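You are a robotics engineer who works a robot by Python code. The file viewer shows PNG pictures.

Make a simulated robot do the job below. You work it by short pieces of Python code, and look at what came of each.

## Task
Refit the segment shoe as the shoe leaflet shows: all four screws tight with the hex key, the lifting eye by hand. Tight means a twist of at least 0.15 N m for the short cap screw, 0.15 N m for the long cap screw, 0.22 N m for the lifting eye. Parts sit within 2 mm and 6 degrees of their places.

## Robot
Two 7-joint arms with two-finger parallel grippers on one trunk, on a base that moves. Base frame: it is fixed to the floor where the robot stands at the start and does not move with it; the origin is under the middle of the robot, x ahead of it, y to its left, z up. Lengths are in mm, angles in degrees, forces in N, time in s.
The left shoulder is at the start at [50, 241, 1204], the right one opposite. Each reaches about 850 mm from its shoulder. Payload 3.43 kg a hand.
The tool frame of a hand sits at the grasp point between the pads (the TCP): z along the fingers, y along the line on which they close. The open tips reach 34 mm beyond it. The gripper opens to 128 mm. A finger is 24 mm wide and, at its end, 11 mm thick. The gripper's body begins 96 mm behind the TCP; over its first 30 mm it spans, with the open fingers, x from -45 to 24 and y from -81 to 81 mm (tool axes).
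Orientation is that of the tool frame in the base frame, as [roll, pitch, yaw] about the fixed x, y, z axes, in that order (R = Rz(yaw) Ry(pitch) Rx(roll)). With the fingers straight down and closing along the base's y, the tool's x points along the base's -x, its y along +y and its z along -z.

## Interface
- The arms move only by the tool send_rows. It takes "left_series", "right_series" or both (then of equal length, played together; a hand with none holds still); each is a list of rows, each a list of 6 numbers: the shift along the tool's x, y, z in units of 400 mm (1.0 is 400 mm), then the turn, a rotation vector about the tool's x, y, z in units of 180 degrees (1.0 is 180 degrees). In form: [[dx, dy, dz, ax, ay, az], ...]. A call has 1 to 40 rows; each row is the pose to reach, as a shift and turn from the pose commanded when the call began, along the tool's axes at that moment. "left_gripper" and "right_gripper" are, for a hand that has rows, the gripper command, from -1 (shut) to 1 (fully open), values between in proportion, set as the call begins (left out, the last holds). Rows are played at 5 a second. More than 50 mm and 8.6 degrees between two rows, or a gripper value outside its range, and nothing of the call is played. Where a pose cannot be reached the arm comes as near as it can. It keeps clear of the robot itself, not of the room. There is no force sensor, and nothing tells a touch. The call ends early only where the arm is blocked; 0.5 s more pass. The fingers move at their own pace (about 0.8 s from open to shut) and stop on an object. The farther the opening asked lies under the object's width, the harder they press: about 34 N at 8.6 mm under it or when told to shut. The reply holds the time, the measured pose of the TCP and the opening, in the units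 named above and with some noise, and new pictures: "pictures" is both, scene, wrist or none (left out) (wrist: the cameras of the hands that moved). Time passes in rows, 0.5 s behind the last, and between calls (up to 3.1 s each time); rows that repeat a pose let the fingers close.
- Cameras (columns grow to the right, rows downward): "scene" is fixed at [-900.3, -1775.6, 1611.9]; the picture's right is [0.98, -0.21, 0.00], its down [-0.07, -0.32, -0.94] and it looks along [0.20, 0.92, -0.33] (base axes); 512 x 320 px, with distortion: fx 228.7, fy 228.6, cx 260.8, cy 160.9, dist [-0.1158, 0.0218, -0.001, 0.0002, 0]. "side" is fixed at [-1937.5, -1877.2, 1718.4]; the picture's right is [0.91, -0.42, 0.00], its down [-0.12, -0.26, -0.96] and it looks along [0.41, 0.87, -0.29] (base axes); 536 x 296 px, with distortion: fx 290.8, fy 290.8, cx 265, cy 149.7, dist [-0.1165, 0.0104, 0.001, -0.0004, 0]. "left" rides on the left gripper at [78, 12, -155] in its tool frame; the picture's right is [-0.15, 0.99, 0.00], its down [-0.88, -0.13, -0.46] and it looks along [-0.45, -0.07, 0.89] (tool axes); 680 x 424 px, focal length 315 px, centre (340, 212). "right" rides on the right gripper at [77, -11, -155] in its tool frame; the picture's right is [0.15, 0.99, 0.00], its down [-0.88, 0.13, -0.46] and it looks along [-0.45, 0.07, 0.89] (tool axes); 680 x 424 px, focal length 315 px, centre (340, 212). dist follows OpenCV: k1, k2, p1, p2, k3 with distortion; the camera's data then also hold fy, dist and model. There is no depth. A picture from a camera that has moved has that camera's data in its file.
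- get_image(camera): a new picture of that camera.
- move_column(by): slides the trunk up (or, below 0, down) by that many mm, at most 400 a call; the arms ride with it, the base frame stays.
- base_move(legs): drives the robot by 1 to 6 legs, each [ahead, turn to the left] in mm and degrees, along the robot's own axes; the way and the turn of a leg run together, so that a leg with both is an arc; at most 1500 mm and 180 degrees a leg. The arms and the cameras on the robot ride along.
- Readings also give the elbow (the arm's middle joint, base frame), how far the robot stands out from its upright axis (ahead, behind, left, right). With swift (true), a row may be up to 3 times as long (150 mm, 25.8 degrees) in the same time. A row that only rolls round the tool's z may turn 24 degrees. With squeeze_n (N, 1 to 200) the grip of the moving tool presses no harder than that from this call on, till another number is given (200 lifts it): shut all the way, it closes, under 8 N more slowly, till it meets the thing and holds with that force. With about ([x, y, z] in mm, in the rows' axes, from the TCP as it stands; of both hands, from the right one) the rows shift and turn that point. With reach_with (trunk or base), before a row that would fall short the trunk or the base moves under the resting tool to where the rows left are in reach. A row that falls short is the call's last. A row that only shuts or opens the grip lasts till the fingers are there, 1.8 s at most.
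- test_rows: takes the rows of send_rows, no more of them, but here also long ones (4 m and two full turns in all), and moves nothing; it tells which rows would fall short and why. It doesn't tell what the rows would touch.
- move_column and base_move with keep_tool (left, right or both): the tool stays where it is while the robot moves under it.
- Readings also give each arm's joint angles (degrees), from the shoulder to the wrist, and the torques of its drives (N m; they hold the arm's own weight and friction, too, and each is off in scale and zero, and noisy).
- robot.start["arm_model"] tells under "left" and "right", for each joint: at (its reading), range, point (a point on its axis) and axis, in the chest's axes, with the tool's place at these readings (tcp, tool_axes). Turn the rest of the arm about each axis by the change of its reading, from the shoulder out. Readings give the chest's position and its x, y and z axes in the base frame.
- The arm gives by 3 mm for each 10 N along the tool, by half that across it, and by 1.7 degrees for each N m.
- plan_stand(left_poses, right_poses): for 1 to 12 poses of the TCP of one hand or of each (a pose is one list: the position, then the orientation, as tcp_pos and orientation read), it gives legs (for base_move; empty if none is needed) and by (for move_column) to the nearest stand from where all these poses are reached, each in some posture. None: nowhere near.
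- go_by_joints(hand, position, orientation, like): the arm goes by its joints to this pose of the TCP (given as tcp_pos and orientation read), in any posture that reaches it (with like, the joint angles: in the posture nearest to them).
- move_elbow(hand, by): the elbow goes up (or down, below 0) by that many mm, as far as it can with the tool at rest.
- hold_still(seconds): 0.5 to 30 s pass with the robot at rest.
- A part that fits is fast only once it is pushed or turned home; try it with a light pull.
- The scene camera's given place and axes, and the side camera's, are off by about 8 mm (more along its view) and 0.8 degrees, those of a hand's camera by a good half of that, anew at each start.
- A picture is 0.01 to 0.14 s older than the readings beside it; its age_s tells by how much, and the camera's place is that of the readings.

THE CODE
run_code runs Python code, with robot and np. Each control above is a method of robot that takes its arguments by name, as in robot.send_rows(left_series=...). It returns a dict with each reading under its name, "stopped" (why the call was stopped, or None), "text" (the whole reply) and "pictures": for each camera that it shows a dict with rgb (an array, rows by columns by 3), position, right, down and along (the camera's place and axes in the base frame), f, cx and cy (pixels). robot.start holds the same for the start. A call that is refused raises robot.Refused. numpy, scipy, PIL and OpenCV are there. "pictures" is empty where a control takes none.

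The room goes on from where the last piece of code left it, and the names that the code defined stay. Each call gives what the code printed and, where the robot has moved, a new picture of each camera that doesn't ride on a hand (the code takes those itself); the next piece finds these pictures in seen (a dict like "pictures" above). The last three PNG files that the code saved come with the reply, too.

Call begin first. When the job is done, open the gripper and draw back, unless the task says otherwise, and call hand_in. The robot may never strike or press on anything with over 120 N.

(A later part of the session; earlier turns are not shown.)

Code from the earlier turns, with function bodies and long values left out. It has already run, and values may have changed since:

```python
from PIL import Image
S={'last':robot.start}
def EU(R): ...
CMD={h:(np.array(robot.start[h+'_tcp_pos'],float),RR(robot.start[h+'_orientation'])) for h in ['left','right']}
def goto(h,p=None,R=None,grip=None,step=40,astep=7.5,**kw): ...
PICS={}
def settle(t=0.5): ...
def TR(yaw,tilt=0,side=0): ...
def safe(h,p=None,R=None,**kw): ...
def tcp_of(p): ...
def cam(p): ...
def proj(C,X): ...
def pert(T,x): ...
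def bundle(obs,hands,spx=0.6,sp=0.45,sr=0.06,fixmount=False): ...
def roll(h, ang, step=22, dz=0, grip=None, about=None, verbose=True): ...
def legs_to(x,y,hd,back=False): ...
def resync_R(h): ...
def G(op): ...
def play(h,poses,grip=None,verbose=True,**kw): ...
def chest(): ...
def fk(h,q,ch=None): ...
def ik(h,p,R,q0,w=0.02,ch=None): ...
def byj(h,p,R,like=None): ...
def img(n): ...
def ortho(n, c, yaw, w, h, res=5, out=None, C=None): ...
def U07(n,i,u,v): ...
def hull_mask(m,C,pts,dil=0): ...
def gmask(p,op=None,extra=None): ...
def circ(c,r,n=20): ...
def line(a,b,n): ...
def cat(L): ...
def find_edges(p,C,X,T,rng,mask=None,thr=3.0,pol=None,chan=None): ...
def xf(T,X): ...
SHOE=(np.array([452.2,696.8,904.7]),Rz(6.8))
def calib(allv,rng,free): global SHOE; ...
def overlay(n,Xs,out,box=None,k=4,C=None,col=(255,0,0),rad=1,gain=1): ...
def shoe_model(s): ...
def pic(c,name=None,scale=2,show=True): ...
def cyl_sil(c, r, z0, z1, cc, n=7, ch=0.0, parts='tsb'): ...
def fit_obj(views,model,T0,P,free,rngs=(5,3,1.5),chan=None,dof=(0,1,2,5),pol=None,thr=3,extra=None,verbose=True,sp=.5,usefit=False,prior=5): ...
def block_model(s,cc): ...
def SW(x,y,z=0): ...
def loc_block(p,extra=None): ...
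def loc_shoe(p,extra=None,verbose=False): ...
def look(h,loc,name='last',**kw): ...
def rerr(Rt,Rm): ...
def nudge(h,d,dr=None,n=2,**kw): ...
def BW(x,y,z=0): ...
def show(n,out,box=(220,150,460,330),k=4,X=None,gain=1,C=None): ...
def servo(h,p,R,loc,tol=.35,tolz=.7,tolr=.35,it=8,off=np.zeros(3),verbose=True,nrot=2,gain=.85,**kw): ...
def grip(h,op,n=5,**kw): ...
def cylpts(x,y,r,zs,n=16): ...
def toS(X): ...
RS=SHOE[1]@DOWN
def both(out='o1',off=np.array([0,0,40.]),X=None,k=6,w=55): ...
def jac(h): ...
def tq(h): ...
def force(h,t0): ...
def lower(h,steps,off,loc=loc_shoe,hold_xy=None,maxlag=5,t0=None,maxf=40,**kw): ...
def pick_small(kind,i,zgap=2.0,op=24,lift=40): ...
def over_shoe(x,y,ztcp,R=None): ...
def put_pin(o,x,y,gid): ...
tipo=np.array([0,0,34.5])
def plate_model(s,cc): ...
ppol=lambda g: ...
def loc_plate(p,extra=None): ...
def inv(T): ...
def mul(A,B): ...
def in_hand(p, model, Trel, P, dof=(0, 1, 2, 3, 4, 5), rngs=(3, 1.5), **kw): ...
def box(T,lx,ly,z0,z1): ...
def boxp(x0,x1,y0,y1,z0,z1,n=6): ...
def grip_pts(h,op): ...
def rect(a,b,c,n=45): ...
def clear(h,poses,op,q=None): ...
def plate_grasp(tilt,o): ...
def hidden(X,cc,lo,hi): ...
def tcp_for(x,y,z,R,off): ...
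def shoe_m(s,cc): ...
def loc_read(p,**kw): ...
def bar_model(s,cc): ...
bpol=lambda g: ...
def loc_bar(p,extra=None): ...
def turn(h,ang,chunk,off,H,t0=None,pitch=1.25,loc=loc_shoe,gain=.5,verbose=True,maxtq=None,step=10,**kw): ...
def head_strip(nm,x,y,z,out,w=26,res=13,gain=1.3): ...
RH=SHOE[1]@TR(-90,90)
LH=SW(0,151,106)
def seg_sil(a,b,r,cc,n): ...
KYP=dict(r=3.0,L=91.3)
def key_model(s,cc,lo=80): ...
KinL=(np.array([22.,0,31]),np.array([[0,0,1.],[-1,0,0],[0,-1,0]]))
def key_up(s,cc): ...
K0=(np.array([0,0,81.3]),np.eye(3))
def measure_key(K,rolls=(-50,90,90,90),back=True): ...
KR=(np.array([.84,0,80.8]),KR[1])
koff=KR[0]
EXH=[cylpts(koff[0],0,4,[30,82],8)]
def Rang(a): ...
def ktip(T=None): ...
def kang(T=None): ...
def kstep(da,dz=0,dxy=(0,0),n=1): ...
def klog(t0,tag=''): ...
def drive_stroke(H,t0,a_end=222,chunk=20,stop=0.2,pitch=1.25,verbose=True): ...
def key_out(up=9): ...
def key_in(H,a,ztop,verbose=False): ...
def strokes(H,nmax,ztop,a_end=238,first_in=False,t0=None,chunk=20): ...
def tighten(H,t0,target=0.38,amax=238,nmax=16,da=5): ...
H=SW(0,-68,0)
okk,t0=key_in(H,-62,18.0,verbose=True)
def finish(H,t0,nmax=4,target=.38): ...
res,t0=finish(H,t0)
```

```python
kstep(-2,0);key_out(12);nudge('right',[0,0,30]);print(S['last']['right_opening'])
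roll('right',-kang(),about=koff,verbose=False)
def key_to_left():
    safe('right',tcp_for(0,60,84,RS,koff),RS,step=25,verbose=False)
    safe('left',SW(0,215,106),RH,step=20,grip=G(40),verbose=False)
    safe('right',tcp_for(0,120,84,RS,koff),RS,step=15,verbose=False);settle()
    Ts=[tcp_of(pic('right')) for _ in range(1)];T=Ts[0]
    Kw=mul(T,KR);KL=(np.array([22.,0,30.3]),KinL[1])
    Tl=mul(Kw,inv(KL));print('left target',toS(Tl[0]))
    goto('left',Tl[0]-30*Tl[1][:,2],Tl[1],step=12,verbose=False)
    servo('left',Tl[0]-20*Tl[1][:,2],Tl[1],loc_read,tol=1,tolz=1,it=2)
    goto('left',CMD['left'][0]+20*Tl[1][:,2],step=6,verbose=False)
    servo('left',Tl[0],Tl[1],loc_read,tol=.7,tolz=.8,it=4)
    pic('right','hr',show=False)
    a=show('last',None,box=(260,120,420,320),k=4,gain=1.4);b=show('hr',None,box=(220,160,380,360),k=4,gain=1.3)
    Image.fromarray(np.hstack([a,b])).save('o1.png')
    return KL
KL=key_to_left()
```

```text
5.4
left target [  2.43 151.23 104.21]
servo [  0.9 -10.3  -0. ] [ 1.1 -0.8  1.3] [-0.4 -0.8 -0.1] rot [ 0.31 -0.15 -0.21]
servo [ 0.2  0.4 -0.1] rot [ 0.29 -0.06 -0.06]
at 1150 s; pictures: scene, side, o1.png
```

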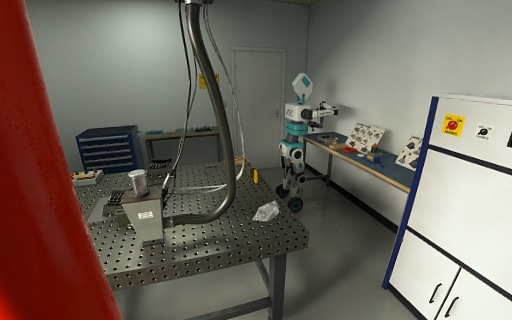

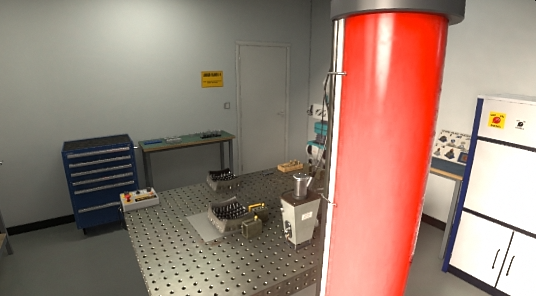

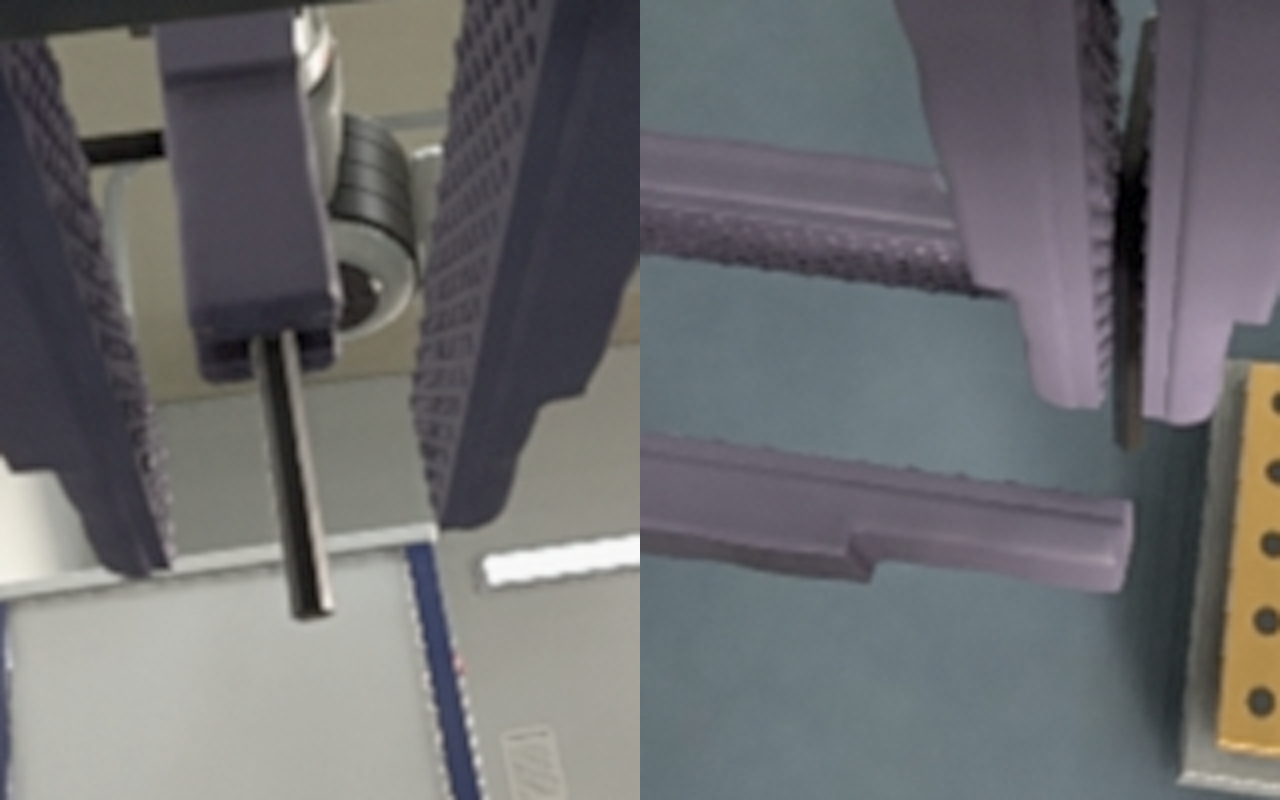

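```python
grip('left',0,6);assert 4<S['last']['left_opening']<7.5
grip('right',30,4)
goto('right',CMD['right'][0]+[0,0,65],step=12,verbose=False);settle()
pic('right','hr',show=False);TL=tcp_of(pic('left'));Kw=mul(TL,KL)
a=show('hr',None,box=(260,160,400,340),k=4,gain=1.3,X=xf(Kw,key_model(KYP,xf(inv(Kw),cam('hr')[0])[0])[0]))
safe('left',SW(-40,215,106),RH,step=20,verbose=False)
safe('left',SW(-75,225,72),SHOE[1]@TR(-90,66),step=20,verbose=False)
safe('right',SW(0,0,200),RS,verbose=False)
o=pick_small('s',1,zgap=3.5,op=26,lift=55)
b=show('gq',None,box=(275,160,415,340),k=4)
Image.fromarray(np.hstack([a,b])).save('o2.png')
over_shoe(0,68,105);settle()
T=look('right',loc_shoe)
pl=pic('left','pl',show=False)
X=xf(T,np.vstack([[(s*4,0,o[2]+z) for s in(1,-1) for z in(0,20,25,30,35)],[(s*6.3,0,o[2]) for s in (1,-1)]])+[o[0],0,0])
u=proj(cam('pl'),xf(T,[0,0,50]))[0]
overlay('pl',X,'o1',box=(u[0]-40,u[1]-30,u[0]+40,u[1]+40),k=10,gain=1.5);
```

```text
opening 5.7
opening 29.5
servo [ 2.3 -2.1 -3.1] [-1.1  0.2 -0.9] [ 0.1  0.4 -1.3] [0.2 0.4 0.1] rot [-0.06 -0.16  0.07]
servo [ 0.5  1.6 -2.1] [0.2 0.4 0. ] rot [-0.04 -0.15  0.03]
opening 12.2
base in tool [-0.35  0.35 38.14]
F [-0. -0.  1.]
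at 1177 s; pictures: scene, side, o2.png, o1.png
```

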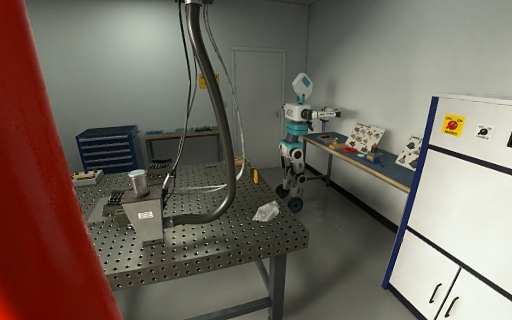

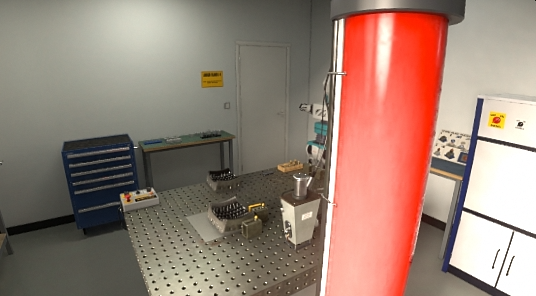

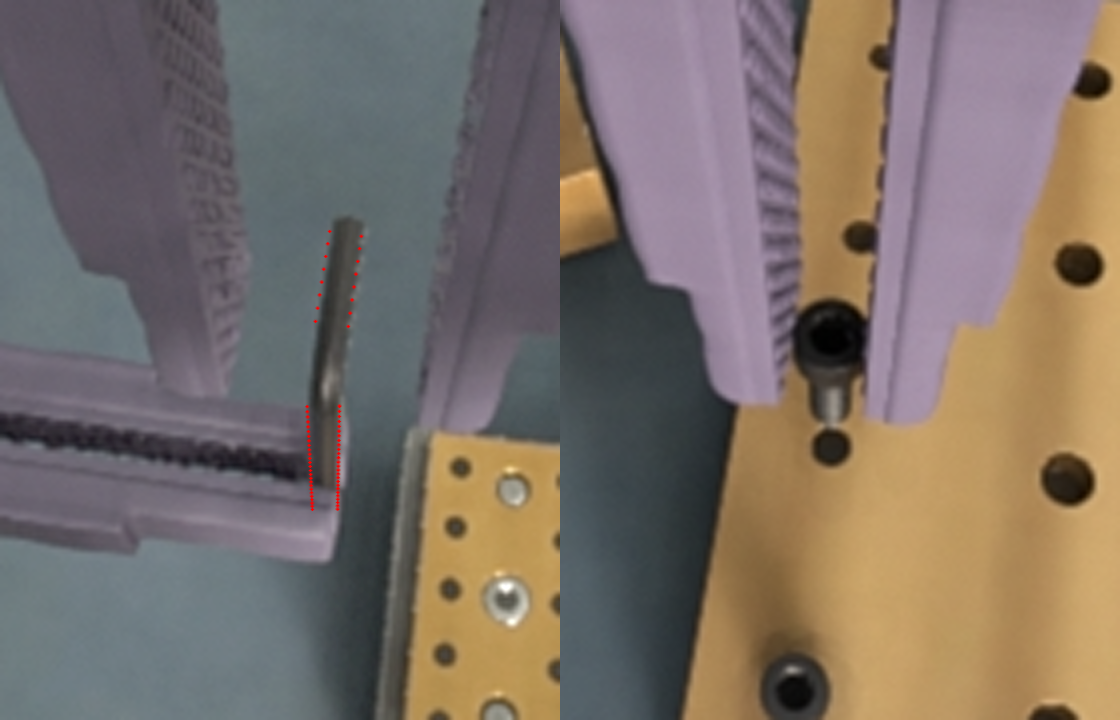

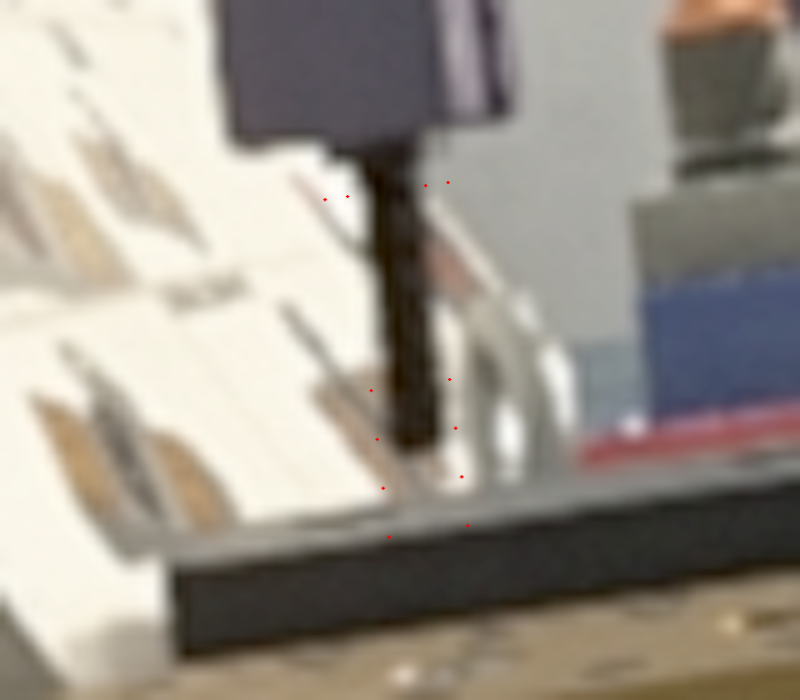

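```python
def put_long(o,x):
    off=np.array([o[0],-0.1,o[2]+28.2])
    over_shoe(x,0,102)
    H=SW(x+.05,0,0)
    servo('right',H+[0,0,26],RS,loc_shoe,off=off,tol=.5,it=6,gain=.7)
    t0=tq('right')
    T=lower('right',[4,4,2,2,3,4,4,3,2,2,1.5,1.5,1.5,1.5,1.5],off,hold_xy=H,maxlag=2.5,t0=t0)
    if toS(xf(T,off)[0])[2]>-5: both();raise Exception('hung')
    T=turn('right',210,30,off,H,t0=t0,pitch=2.5)
    z0=toS(xf(T,off)[0])[2]
    for i in range(5):
        nudge('right',[0,0,1.2]);T=look('right',loc_shoe);F=force('right',t0);print('pull',toS(xf(T,off)[0]).round(1),F.round(0))
        if F[2]<-6: break
    both(k=6,w=45)
    return F
F=put_long(o,26)
```

```text
servo [-1.4  1.  -7. ] [ 0.2 -0.3 -1.2] [ 0.2 -0.6 -0.3] [-0.2  0.2 -0.7] [-0.1  0.2  0.6] rot [0.06 0.1  0.06]
  down 4.0 tip [26.1 -0.1 22.1] lag 0.7 F [ 0. -0. -0.]
  down 8.0 tip [27.2 -0.5 18.8] lag 1.5 F [ 0. -0. -0.]
  down 10.0 tip [26.4 -0.1 16.2] lag 0.8 F [ 0.  0. -0.]
  down 12.0 tip [26.5 -0.2 14.6] lag 1.2 F [ 0. -0.  0.]
  down 15.0 tip [25.9 -0.1 11.2] lag 0.8 F [-0.  0. -0.]
  down 19.0 tip [25.9 -0.1  7.5] lag 1.1 F [ 0. -0.  0.]
  down 23.0 tip [26.1  0.8  3.1] lag 0.7 F [ 0.  0. -0.]
  down 26.0 tip [25.1  0.2  1. ] lag 1.6 F [ 1.  0. -0.]
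  down 28.0 tip [26.1 -0.3 -0.6] lag 2.0 F [ 0. -0. -0.]
  down 30.0 tip [26.3 -0.3 -2.8] lag 1.8 F [ 0. -0. -0.]
  down 31.5 tip [25.5  1.  -4.9] lag 1.2 F [ 0.  0. -0.]
  down 33.0 tip [25.5  0.3 -5.9] lag 1.7 F [ 1.  1. -1.]
  down 34.5 tip [25.5  0.  -7.3] lag 1.8 F [ 0. -0.  2.]
  down 36.0 tip [25.5  0.1 -7.4] lag 3.3 F [-1.  0.  4.]
    30 tip [26.3 -0.5 -9.9] F [ 1.  3. -0.] t7 0.04 lag -0.4 j7 -74 op 12.2
    60 tip [ 26.2  -0.5 -10. ] F [ 0.  1. -1.] t7 0.01 lag -0.4 j7 -44 op 12.2
    90 tip [25.8 -0.4 -9.2] F [ 0.  0. -2.] t7 -0.01 lag -0.6 j7 -14 op 12.2
   120 tip [25.6 -0.  -9.3] F [ 0.  0. -0.] t7 0.00 lag -0.5 j7 16 op 12.2
   150 tip [26.   0.3 -8.8] F [-0.  0. -0.] t7 0.04 lag -0.4 j7 46 op 12.2
   180 tip [25.9  0.5 -9.6] F [-2. -0.  2.] t7 0.03 lag -0.8 j7 76 op 12.2
   210 tip [26.1  0.6 -9.8] F [0. 0. 2.] t7 0.04 lag -0.6 j7 106 op 12.2
pull [26.   0.5 -9.7] [ 1.  2. -0.]
pull [26.1  0.5 -9.3] [-1.  2. -3.]
pull [26.1  0.3 -7.5] [ 0.  1. -2.]
pull [26.3  0.3 -6.2] [ 1.  0. -1.]
pull [27.   0.  -5.4] [ 0.  0. -2.]
at 1200 s; pictures: scene, side, o1.png
```

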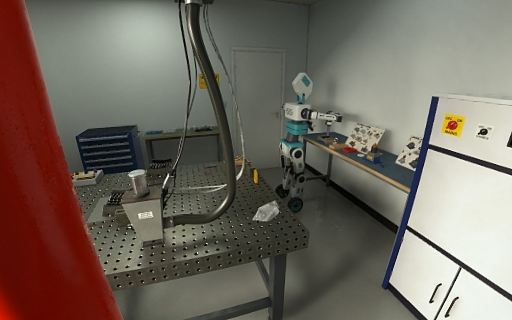

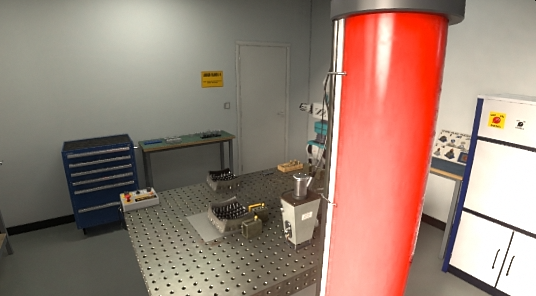

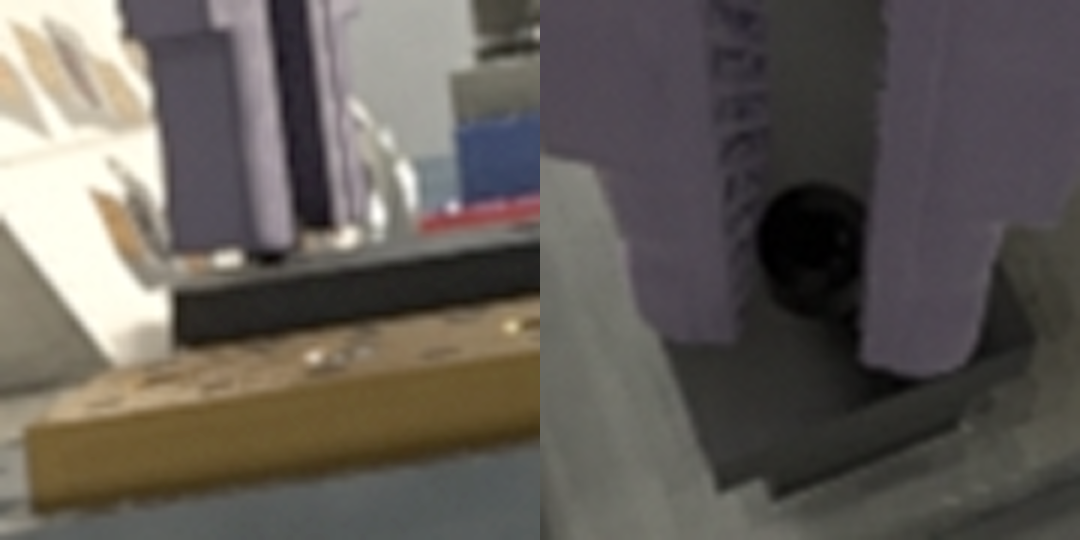

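```python
off=np.array([o[0],-0.1,o[2]+28.2]);H=SW(26.05,0,0)
roll('right',-200,verbose=False)
t0=tq('right')
T=lower('right',[1.5]*7,off,hold_xy=H,maxlag=2.5,t0=t0)
nudge('right',[0,0,2]);grip('right',30,4)
nudge('right',[0,0,25]);settle();look('right',loc_shoe)
pic('left','pl',show=False);u=proj(cam('pl'),SW(26,0,24))[0]
a=overlay('pl',np.array([SW(26+x,0,z) for x in(-10,10) for z in(22.4,24.4,26.4,28.4)]),None,box=(u[0]-30,u[1]-20,u[0]+30,u[1]+20),k=11,gain=1.5)
b=show('last',None,box=(300,220,380,300),k=6,gain=1.8)
I=np.zeros((480,a.shape[1]+480,3),np.uint8);I[:a.shape[0],:a.shape[1]]=a;I[:,a.shape[1]:]=b;Image.fromarray(I).save('o1.png')
```

```text
down 1.5 tip [25.7  0.4 -6.7] lag 0.3 F [ 0.  0. -0.]
  down 3.0 tip [25.6  0.4 -7.3] lag 1.1 F [0. 0. 3.]
  down 4.5 tip [25.7  0.3 -7.4] lag 2.5 F [-1.  1.  4.]
opening 30.2
at 1209 s; pictures: scene, side, o1.png
```

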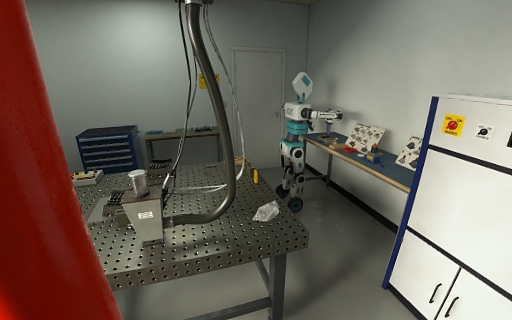

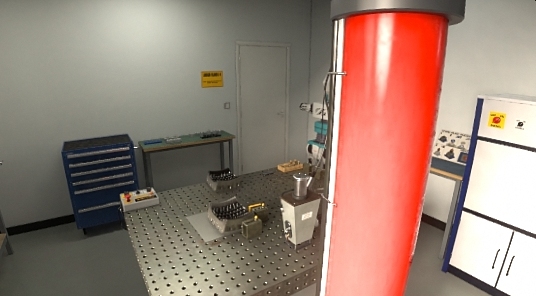

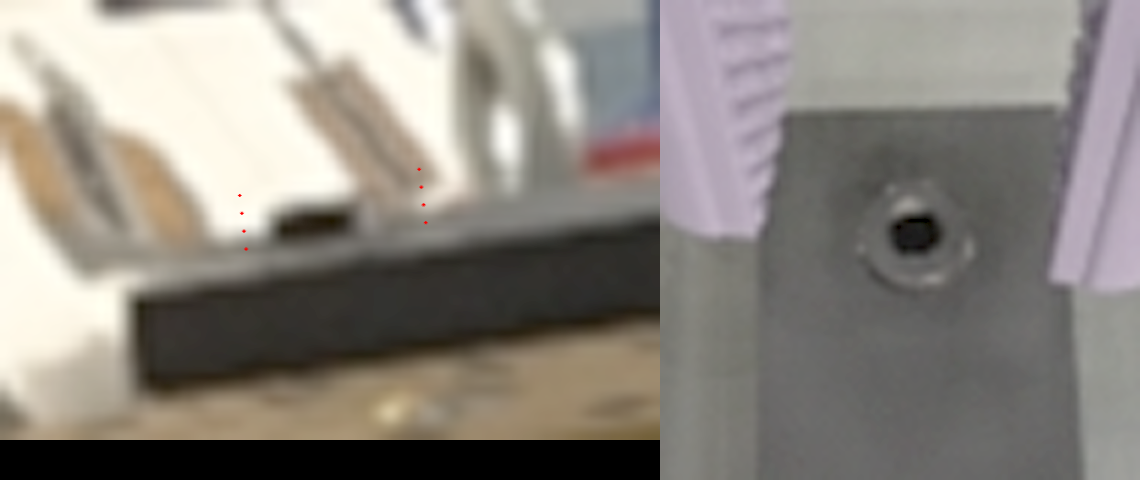

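```python
def restart(x,ztip=23.6):
    H=SW(x+.05,0,0);R=Rang(-50)
    roll('right',-50-kang(),verbose=False)
    goto('right',SW(x,0,34.5+ztip+8),R,step=8,grip=G(26),verbose=False)
    servo('right',H+[0,0,ztip+5],R,loc_shoe,off=tipo,tol=.5,it=5,gain=.7)
    nudge('right',[0,0,-4])
    servo('right',H+[0,0,ztip],R,loc_shoe,off=tipo,tol=.5,tolz=.4,it=6,gain=.7)
    t0=tq('right');grip('right',0,6)
    T=lower('right',[1,1,1],tipo,maxlag=1.8,t0=t0)
    T=turn('right',280,40,tipo,H,t0=t0,pitch=1.25)
    for i in range(5):
        nudge('right',[0,0,1.2]);T=look('right',loc_shoe);F=force('right',t0);print('pull',toS(xf(T,tipo)[0]).round(1),F.round(0),S['last']['right_opening'])
        if F[2]<-6: break
    both(k=6,w=45)
    return F
F=restart(26)
```

```text
servo [-0.3 -0.2 -1.6] [-0.1 -0.2  0.5] rot [0.04 0.24 0.1 ]
servo [ 0.  -0.2 -0.2] rot [0.06 0.15 0.08]
opening 12.0
  down 1.0 tip [26.3  0.1 23.9] lag 1.0 F [ 1.  0. -1.]
  down 2.0 tip [26.3  0.1 23.8] lag 2.0 F [ 0. -0.  4.]
    40 tip [26.2  0.1 23.2] F [-0. -1.  4.] t7 0.03 lag -0.4 j7 -114 op 12.0
    80 tip [26.1  0.1 22.9] F [-1. -3.  4.] t7 0.01 lag -0.4 j7 -74 op 12.0
   120 tip [25.9 -0.  22.8] F [-2. -0. -1.] t7 0.03 lag -0.2 j7 -35 op 12.0
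   160 tip [26.1  0.  23.4] F [-2.  0.  2.] t7 0.06 lag -0.4 j7 5 op 12.0
   200 tip [26.2  0.2 23.4] F [-3.  0.  3.] t7 0.02 lag -0.6 j7 45 op 12.0
   240 tip [26.2  0.3 22.6] F [-0.  0.  2.] t7 0.03 lag -0.7 j7 86 op 12.0
   280 tip [26.6  0.3 22.8] F [0. 0. 2.] t7 0.02 lag -0.5 j7 125 op 12.0
pull [26.4  0.2 22.7] [ 1.  0. -0.] 12.0
pull [26.5  0.2 22.8] [-1.  2. -7.] 12.0
at 1226 s; pictures: scene, side, o1.png
```

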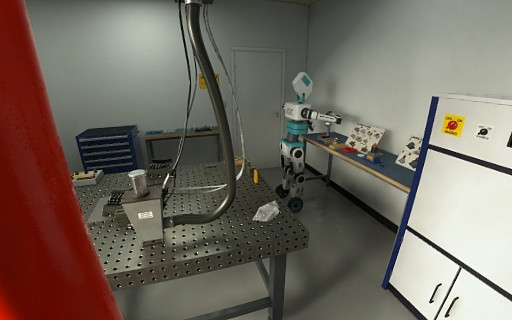

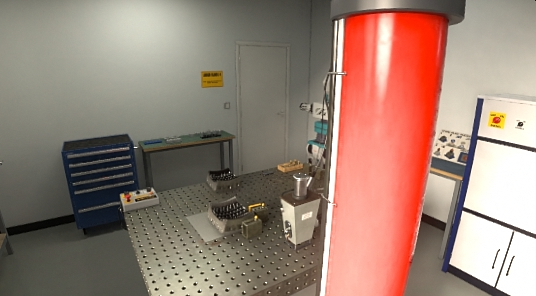

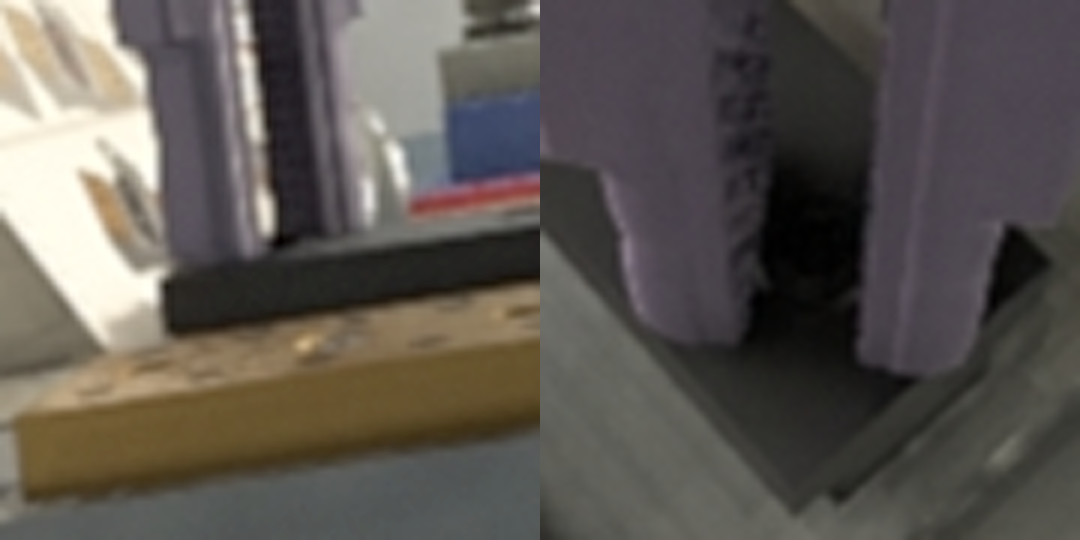

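```python
nudge('right',[0,0,-1.5]);grip('right',28,4);nudge('right',[0,0,30]);look('right',loc_shoe)
goto('right',SW(26,0,130),verbose=False);roll('right',-kang(),verbose=False)
o=pick_small('s',0,zgap=3.5,op=26,lift=55)
show('gq','o2',box=(290,190,400,300),k=4)
off=np.array([o[0],-0.1,o[2]+28.2]);x=-26
over_shoe(x,0,102);H=SW(x+.05,0,0)
servo('right',H+[0,0,26],RS,loc_shoe,off=off,tol=.5,it=6,gain=.7)
t0=tq('right')
T=lower('right',[4,4,2,2,3,4,4,3,2,2,1.5,1.5,1.5,1.5,1.5],off,hold_xy=H,maxlag=3,t0=t0,maxf=3.5)
assert toS(xf(T,off)[0])[2]<-5
T=turn('right',30,30,off,H,t0=t0,pitch=2.5)
nudge('right',[0,0,1.5]);grip('right',28,4);nudge('right',[0,0,12]);look('right',loc_shoe)
F=restart(-26)
```

```text
opening 27.8
servo [ 3.1 -1.2 -4.8] [ 0.1 -0.5 -1.1] [ 0.2 -0.5  0.7] rot [-0.04 -0.21 -0.11]
servo [-0.2 -0.1 -0.9] [ 0.1 -0.3 -1. ] [-0.3  1.3  0.5] [-0.2  1.1 -0.4] [0.7 0.  0.1] [-0.5 -0.7  0.7] [-0.3  0.1 -0.9] [ 0.4 -0.6  0.9] [ 0.5 -0.6 -0.1] rot [-0.07 -0.18 -0.06]
opening 11.8
base in tool [-0.53 -0.62 39.51]
F [-1.  1. -1.]
servo [-0.8 -1.1 -6.7] [-0.8 -0.1 -1.6] [-0.5  0.8 -0.5] [ 0.3 -0.4 -0.3] rot [0.16 0.15 0.02]
  down 4.0 tip [-26.2   0.4  21.9] lag -0.4 F [-0. -0.  2.]
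  down 8.0 tip [-26.3  -0.8  17.2] lag -1.2 F [ 0.  0. -1.]
  down 10.0 tip [-25.6   0.   16.4] lag 0.1 F [-0. -0.  1.]
  down 12.0 tip [-25.6   0.2  14.3] lag -0.1 F [-0. -0.  1.]
  down 15.0 tip [-26.    0.4  11. ] lag -0.3 F [-0.  0.  1.]
  down 19.0 tip [-26.3  -0.1   5.4] lag -1.9 F [-0. -0.  1.]
  down 23.0 tip [-26.8  -0.    0.9] lag -2.4 F [ 1. -1.  0.]
  down 26.0 tip [-25.2  -0.   -1.8] lag -2.2 F [ 0. -0.  1.]
  down 28.0 tip [-25.8   0.2  -3.4] lag -1.8 F [-0. -0.  1.]
  down 30.0 tip [-26.6   0.4  -5.6] lag -1.9 F [ 0. -0.  1.]
  down 31.5 tip [-25.7   0.3  -6.6] lag -1.4 F [-0. -0.  1.]
  down 33.0 tip [-25.5   0.2  -7.8] lag -1.1 F [ 0. -0.  0.]
  down 34.5 tip [-25.7  -0.1  -8.6] lag -0.5 F [0. 1. 0.]
  down 36.0 tip [-25.3   0.1 -10.4] lag -0.8 F [3. 3. 0.]
  down 37.5 tip [-25.4  -0.  -10.4] lag 0.7 F [ 2. -0.  3.]
    30 tip [-25.5  -0.2 -10.8] F [1. 0. 3.] t7 0.10 lag -0.4 j7 -66 op 11.9
opening 27.8
servo [ 0.1  0.3 -0.4] [-0.1  0.2 -0.5] [-0.1  0.2 -0.4] rot [ 0.42 -0.14 -0.16]
servo [ 0.8 -0.8 -0.2] [-0.1 -0.5 -0.2] rot [-0.07 -0.05 -0.2 ]
opening 10.6
  down 1.0 tip [-25.6   0.4  23.9] lag 1.0 F [-1. -2.  3.]
  down 2.0 tip [-25.5   0.4  23.9] lag 2.0 F [-2. -1.  5.]
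    40 tip [-25.6   0.3  23.2] F [-3. -2.  3.] t7 0.04 lag -0.3 j7 -106 op 10.6
    80 tip [-25.6  -0.1  22.7] F [-1. -3.  3.] t7 0.07 lag -0.5 j7 -67 op 10.6
   120 tip [-26.   -0.2  23. ] F [-2. -0.  3.] t7 0.05 lag -0.6 j7 -27 op 10.6
   160 tip [-26.2  -0.   23.2] F [-1. -2.  4.] t7 0.08 lag -0.4 j7 13 op 10.6
   200 tip [-26.1   0.1  22.5] F [-3. -2.  1.] t7 0.07 lag -0.5 j7 53 op 10.6
   240 tip [-26.1   0.3  22.3] F [-3.  2.  1.] t7 0.08 lag -0.8 j7 93 op 10.6
   280 tip [-25.9   0.5  22.6] F [-3.  1. -0.] t7 0.12 lag -0.5 j7 133 op 10.6
pull [-25.9   0.4  22.6] [-3. -0. -2.] 10.6
pull [-25.9   0.4  22.5] [-3. -1. -2.] 10.6
pull [-25.9   0.4  22.5] [-3. -0. -4.] 10.6
pull [-25.9   0.3  22.6] [-3. -0. -6.] 10.6
at 1285 s; pictures: scene, side, o2.png, o1.png
```

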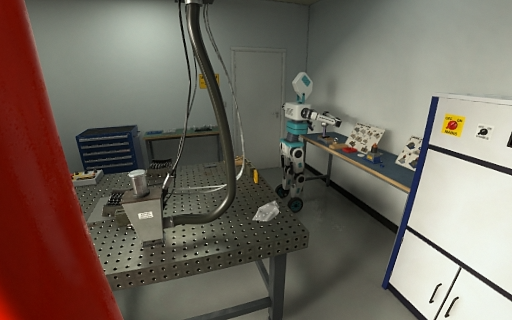

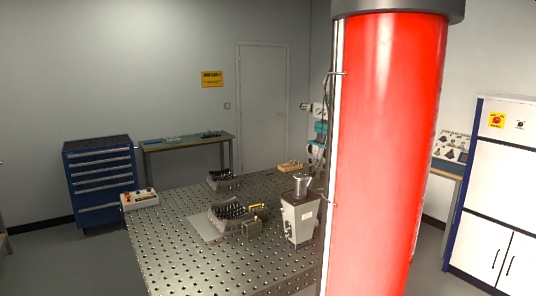

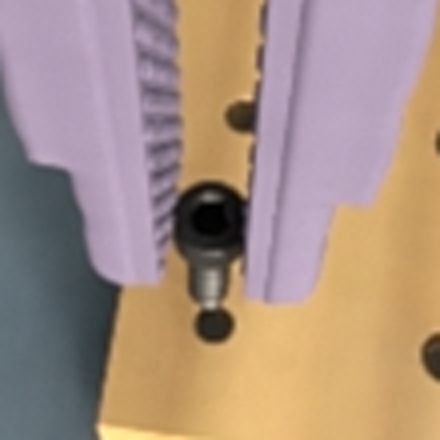

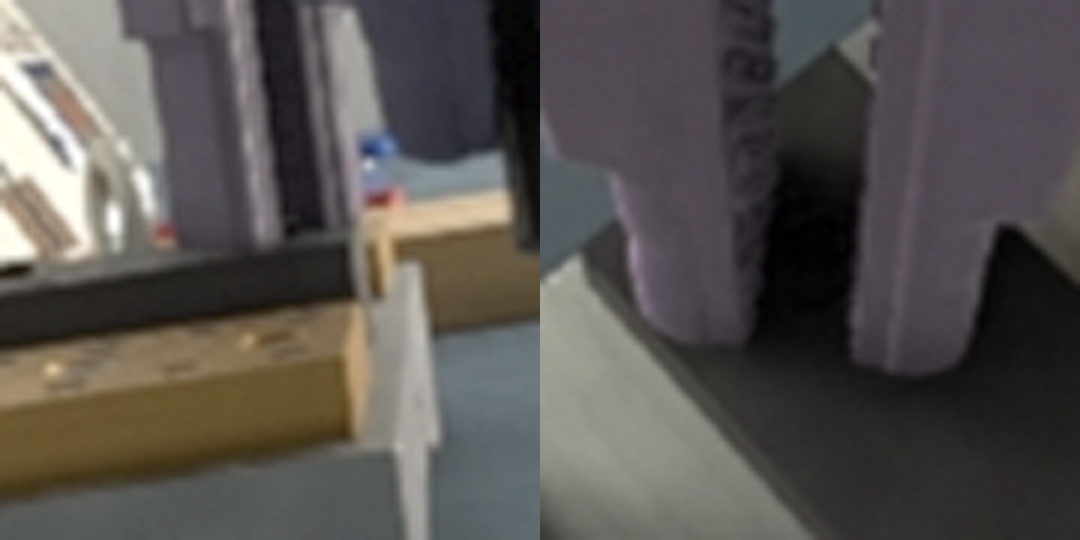

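```python
nudge('right',[0,0,-3.5]);grip('right',28,4);nudge('right',[0,0,30]);look('right',loc_shoe)
goto('right',SW(-26,0,130),verbose=False);roll('right',-kang(),verbose=False)
safe('right',SW(0,0,245),RS,grip=G(30),verbose=False)
safe('left',SW(-30,210,110),SHOE[1]@TR(-90,80),step=20,verbose=False)
safe('left',LH,RH,step=20,verbose=False);settle()
TL=tcp_of(pic('left'));KW=mul(TL,KL);print(toS(KW[0]),EU(SHOE[1].T@KW[1]),S['last']['left_opening'])
Rt=KW[1];pt=KW[0]-Rt@[0,0,81.0]
safe('right',pt+[0,0,72],Rt,step=20,verbose=False)
servo('right',pt+[0,0,55],Rt,loc_read,tol=1,tolz=2,it=3)
a=show('last',None,box=(270,130,410,330),k=3.5,gain=1.3,X=xf(KW,key_model(KYP,xf(inv(KW),cam('last')[0])[0])[0]))
goto('right',CMD['right'][0]-[0,0,53],step=8,verbose=False)
servo('right',pt,Rt,loc_read,tol=.8,tolz=1,it=4)
b=show('last',None,box=(270,130,410,330),k=3.5,gain=1.3)
Kq=in_hand(PICS['last'],key_up,K0,KYP,dof=(1,3,5),thr=2);print(EU(Kq[1]))
Image.fromarray(np.hstack([a,b])).save('o1.png')
```

```text
opening 28.4
[ -2.22 122.25  82.89] [ 179.9     0.14 -179.86] 5.7
servo [ -2.2  -2.1 -15.8] [ 0.   1.3 -2.6] [ 0.5 -0.1 -1.2] rot [-0.16  0.17 -0.21]
servo [ 0.1 -1.  -2.2] [0.2 0.6 0.6] rot [-0.21  0.15 -0.18]
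in hand [ 0.   -0.44 81.3 ] rot [ -0.46 180.    -0.48] n 48 mad 0.23
[-0.31  0.    0.29]
at 1303 s; pictures: scene, side, o1.png
```

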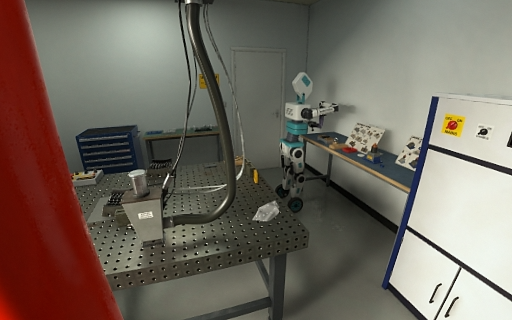

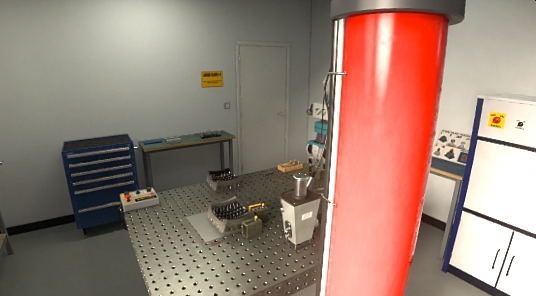

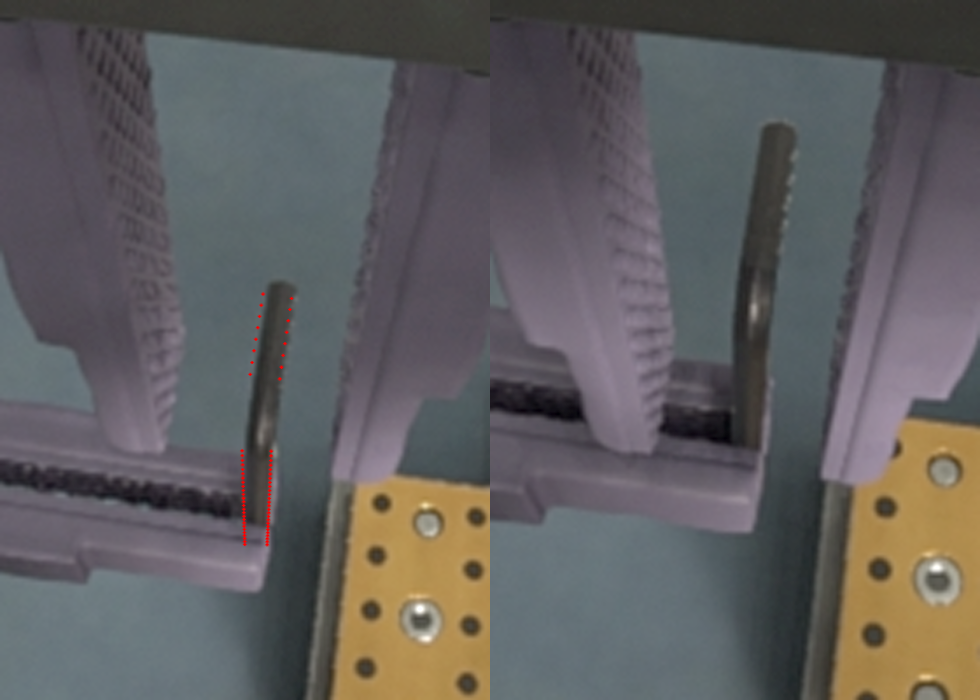

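```python
grip('right',0,6);assert 4<S['last']['right_opening']<7
grip('left',40,4)
goto('left',SW(0,200,106),step=12,verbose=False);grip('left',128,3)
safe('left',SW(0,215,75),SHOE[1]@TR(-90,62),step=15,verbose=False)
safe('right',SW(0,68,142),RS,step=15,verbose=False);settle()
KR,D=measure_key(K0)
print(KR[0],EU(KR[1]))
ims=[]
for T,pl,pr in D:
    CL=cam(D[0][1]);Kw=mul(T,KR);u=proj(CL,Kw[0])[0].astype(int)
    ims.append(overlay(pl,xf(Kw,np.vstack([cat(seg_sil((0,0,0),(0,0,-45),3,xf(inv(Kw),CL[0])[0],4))[0],[[0,0,0]]])),None,box=(u[0]-20,u[1]-60,u[0]+14,u[1]+10),k=6,C=CL,gain=1.3))
Image.fromarray(np.hstack(ims)).save('o2.png')
# touch the bar's top to find the tip's length
koff=np.array([KR[0][0],KR[0][1],81.]);EXH=[cylpts(koff[0],0,4,[30,83],8)]
goto('right',tcp_for(0,0,55,RS,koff),RS,verbose=False,step=20);goto('right',tcp_for(0,0,30,RS,koff),verbose=False,step=8)
servo('right',SW(0,0,26),RS,loc_shoe,off=koff,tol=1.5,tolz=1,extra=EXH)
T=lower('right',[1.3]*6,koff,maxlag=1.8,extra=EXH)
nudge('right',[0,0,12])
```

```text
opening 5.3
opening 39.6
opening 128.0
key fit [-0.12  0.12 -0.01 -0.07 -1.51 -0.63 -0.29 -0.5  -0.01] mad 0.05 160
[-0.12  0.12 81.3 ] [-0.01 -0.07  0.  ]
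servo [-0.2 -0.6 -2.2] [-0.5 -0.4 -0.6] rot [0.11 0.16 0.06]
  down 1.3 tip [ 0.5  0.3 25.5] lag 0.1 F [ 0.  0. -0.]
  down 2.6 tip [ 0.5  0.3 24.1] lag 0.0 F [-0. -0.  1.]
  down 3.9 tip [ 0.5  0.1 23.9] lag 1.1 F [-0.  1.  6.]
  down 5.2 tip [ 0.4  0.1 23.9] lag 2.4 F [-0. -1.  7.]
at 1329 s; pictures: scene, side, o2.png
```

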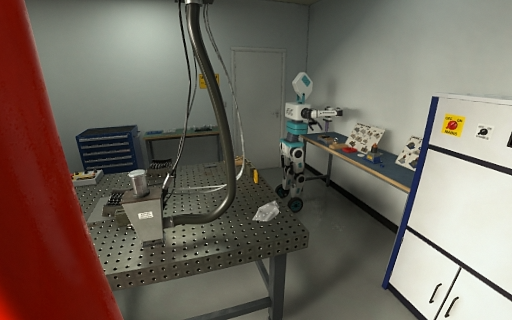

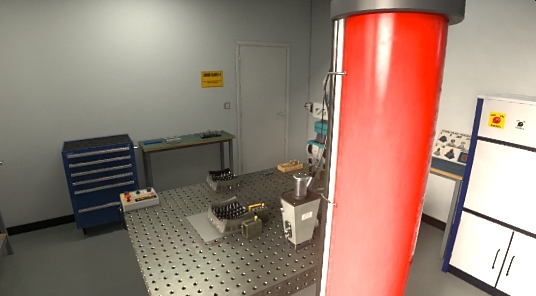

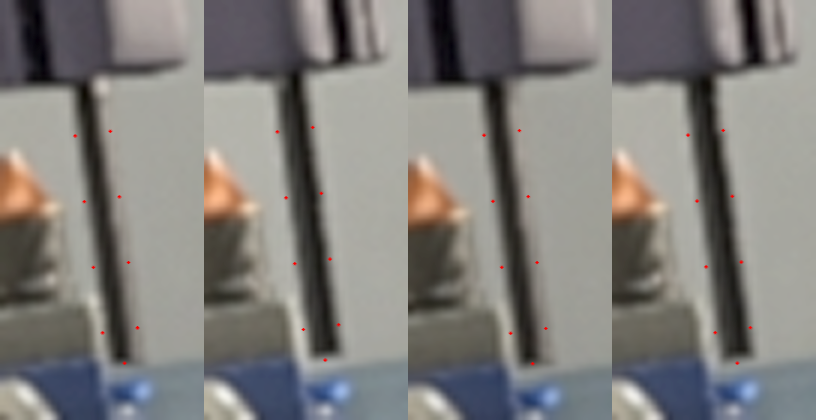

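```python
koff=np.array([KR[0][0],KR[0][1],82.1]);KR=(koff,KR[1])
H=SW(26.05,0,0)
look('right',loc_shoe,extra=EXH)
roll('right',-62-kang(),about=koff,verbose=False)
goto('right',tcp_for(26,0,34,CMD['right'][1],koff),verbose=False,step=10);look('right',loc_shoe,extra=EXH)
okk,t0=key_in(H,-62,26.0,verbose=True)
both(off=koff,k=6,w=45)
assert okk
res,t0=strokes(H,2,None,first_in=True,t0=t0);print(res)
```

```text
servo [ 1.1 -0.1 -5.3] [ 0.   0.4 -1.9] [ 0.2  0.3 -0.3] rot [-0.16 -0.05 -0.  ]
key in: first touch z 26.2, 13 search steps, a -10 tip [26.3  0.3 21.1] F [-4. -1. 12.]
 stroke to a 238 z 20.6 t7 [ 0.03  0.03  0.03  0.01  0.03  0.01  0.03  0.01  0.03  0.01 -0.06 -0.03  0.01] op 5.3
key in: first touch z 20.8, 0 search steps, a -64 tip [26.3  0.3 20.8] F [1. 2. 4.]
 stroke to a 236 z 19.6 t7 [ 0.01 -0.01  0.01  0.    0.01  0.02  0.    0.    0.    0.    0.03  0.01  0.02  0.    0.02] op 5.3
False
at 1381 s; pictures: scene, side, o1.png
```

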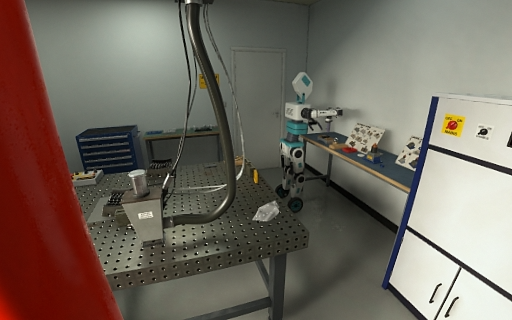

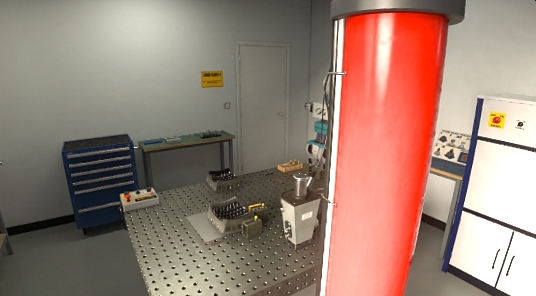

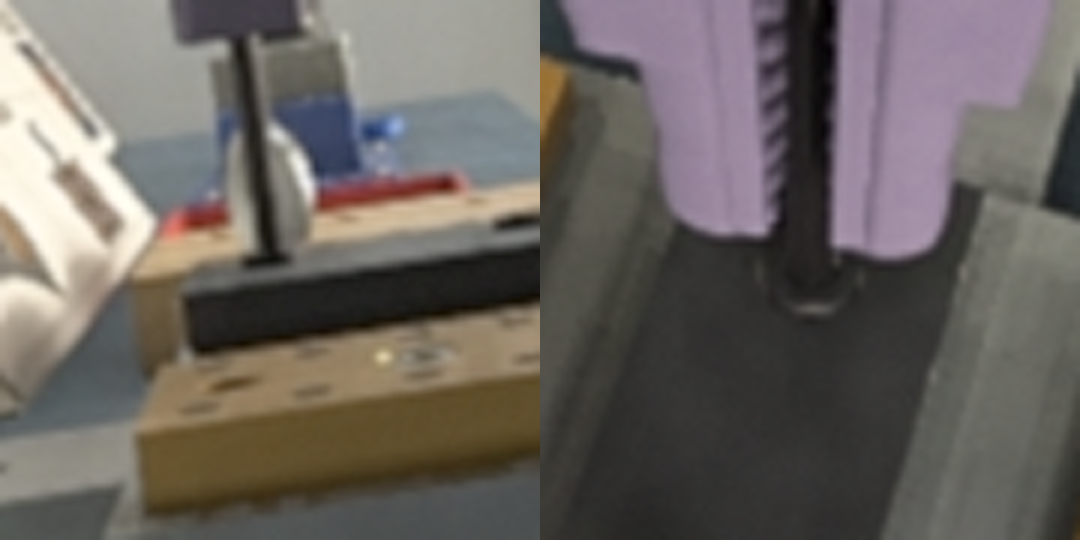

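```python
res,t0=finish(H,t0,nmax=5,target=.35);print(res)
both(off=koff,k=6,w=45)
```

```text
key in: first touch z 19.8, 0 search steps, a -66 tip [26.1  0.4 19.8] F [1. 3. 4.]
 stroke to a 238 z 18.5 t7 [ 0.05  0.06  0.08  0.06  0.08  0.08  0.06  0.05  0.12  0.09  0.05  0.06  0.06  0.09  0.11  0.06 -0.01  0.06  0.09 -0.    0.08] op 5.3
key in: first touch z 18.6, 0 search steps, a -64 tip [26.2  0.3 18.6] F [1. 3. 5.]
 stroke to a 235 z 17.7 t7 [-0.05  0.01  0.02  0.02  0.03  0.03  0.04  0.04  0.04  0.03 -0.02  0.02  0.06  0.02  0.02  0.02  0.05  0.12  0.18  0.24] op 5.4
key in: first touch z 21.2, 13 search steps, a 110 tip [26.2  0.2 18.2] F [-2. -2.  7.]
tighten [(115, 0.03, 5.3), (120, 0.2, 5.4), (125, 0.28, 5.4), (130, 0.29, 5.4), (135, 0.31, 5.4), (139, 0.35, 5.9)]
 rest [0.28, 0.21, 0.23] tip [26.2  0.4 18.2] F [-2.  3.  6.]
True
at 1456 s; pictures: scene, side, o1.png
```

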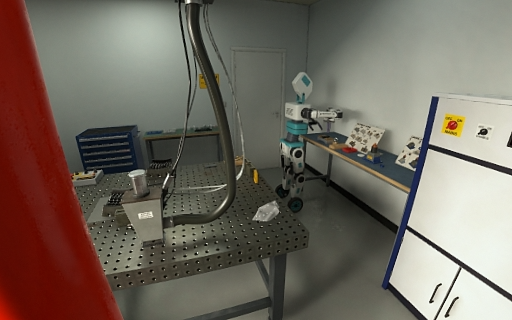

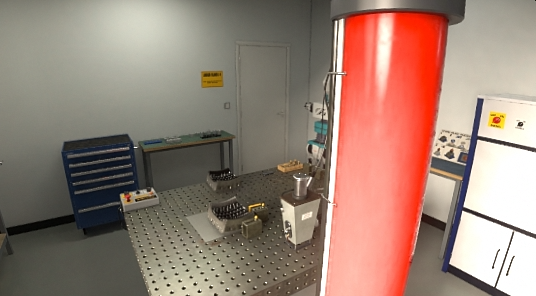

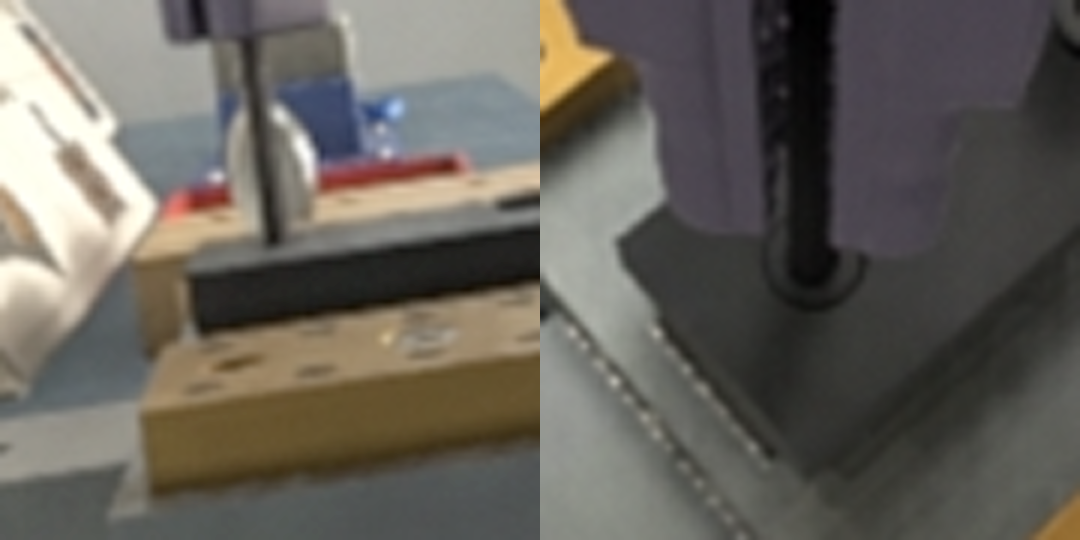

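```python
kstep(-3,0);key_out(12);nudge('right',[0,0,12]);print(S['last']['right_opening'])
H=SW(-25.95,0,0)
roll('right',-62-kang(),about=koff,verbose=False)
goto('right',tcp_for(-26,0,40,CMD['right'][1],koff),verbose=False,step=15)
goto('right',tcp_for(-26,0,33,CMD['right'][1],koff),verbose=False,step=8);look('right',loc_shoe,extra=EXH)
okk,t0=key_in(H,-62,26.0,verbose=True)
both(off=koff,k=6,w=45)
assert okk
res,t0=strokes(H,2,None,first_in=True,t0=t0);print(res)
```

```text
5.4
servo [ 1.6 -1.7 -1.1] [-0.3 -0.3  0.4] [-0.4 -0.3  0.3] [-0.1  0.7  0.2] [-0.2  0.7  0.3] [-0.1  0.7  0.2] [-0.1  0.7  0.2] rot [-0.22  0.06 -0.15]
key in: first touch z 25.9, 22 search steps, a 26 tip [-25.8   0.2  24.9] F [-2. -1.  9.]
Traceback (most recent call last):
  File "code101", line 9, in <module>
    assert okk
           ^^^
AssertionError
at 1482 s; pictures: scene, side, o1.png
```

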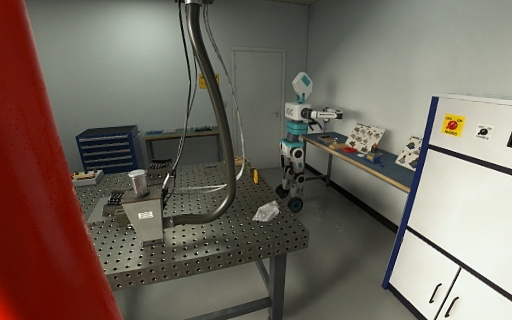

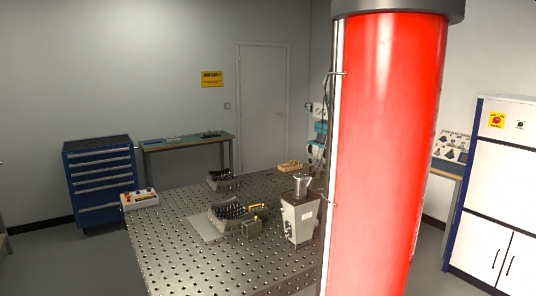

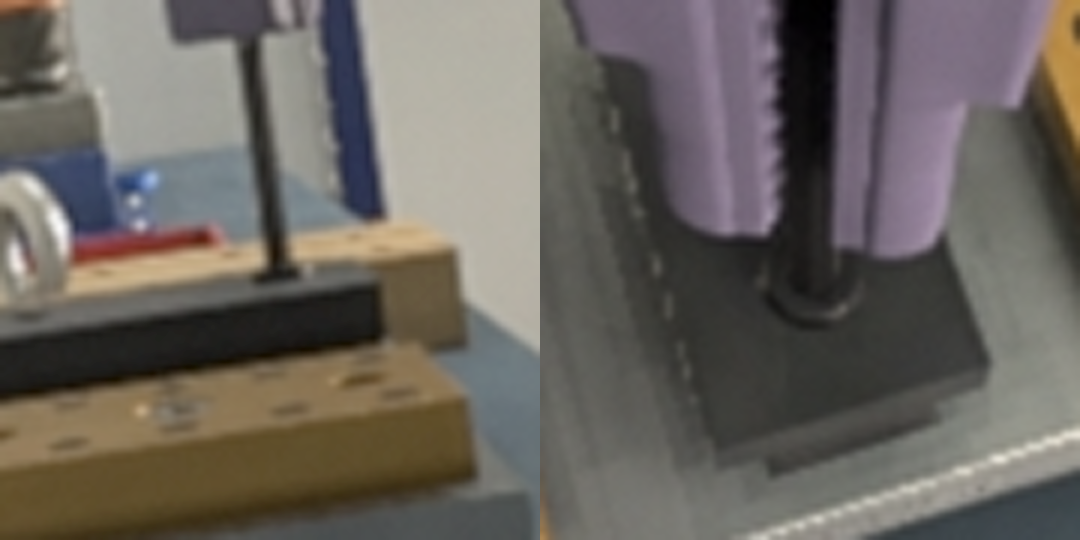

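```python
nudge('right',[0,0,15]);look('right',loc_shoe,extra=EXH)
roll('right',-kang(),about=koff,verbose=False)
safe('right',SW(0,68,142),RS,step=15,verbose=False);settle()
K2,D=measure_key(KR)
print(K2[0],EU(K2[1]))
for i,(T,pl,pr) in enumerate(D): PICS['Q%d'%i]=pr
a=head_strip(['Q0','Q1','Q2','Q3'],-26,0,25.5,None,gain=2);b=head_strip(['Q0','Q1','Q2','Q3'],26,0,22.5,None,gain=2)
Image.fromarray(np.vstack([a,b])).save('o1.png')
```

```text
key fit [ 0.04 -0.05 -0.05 -0.19 -1.3  -0.79 -0.03 -0.72 -0.  ] mad 0.06 160
[-0.08  0.07 82.1 ] [-0.06 -0.26  0.  ]
at 1496 s; pictures: scene, side, o1.png
```

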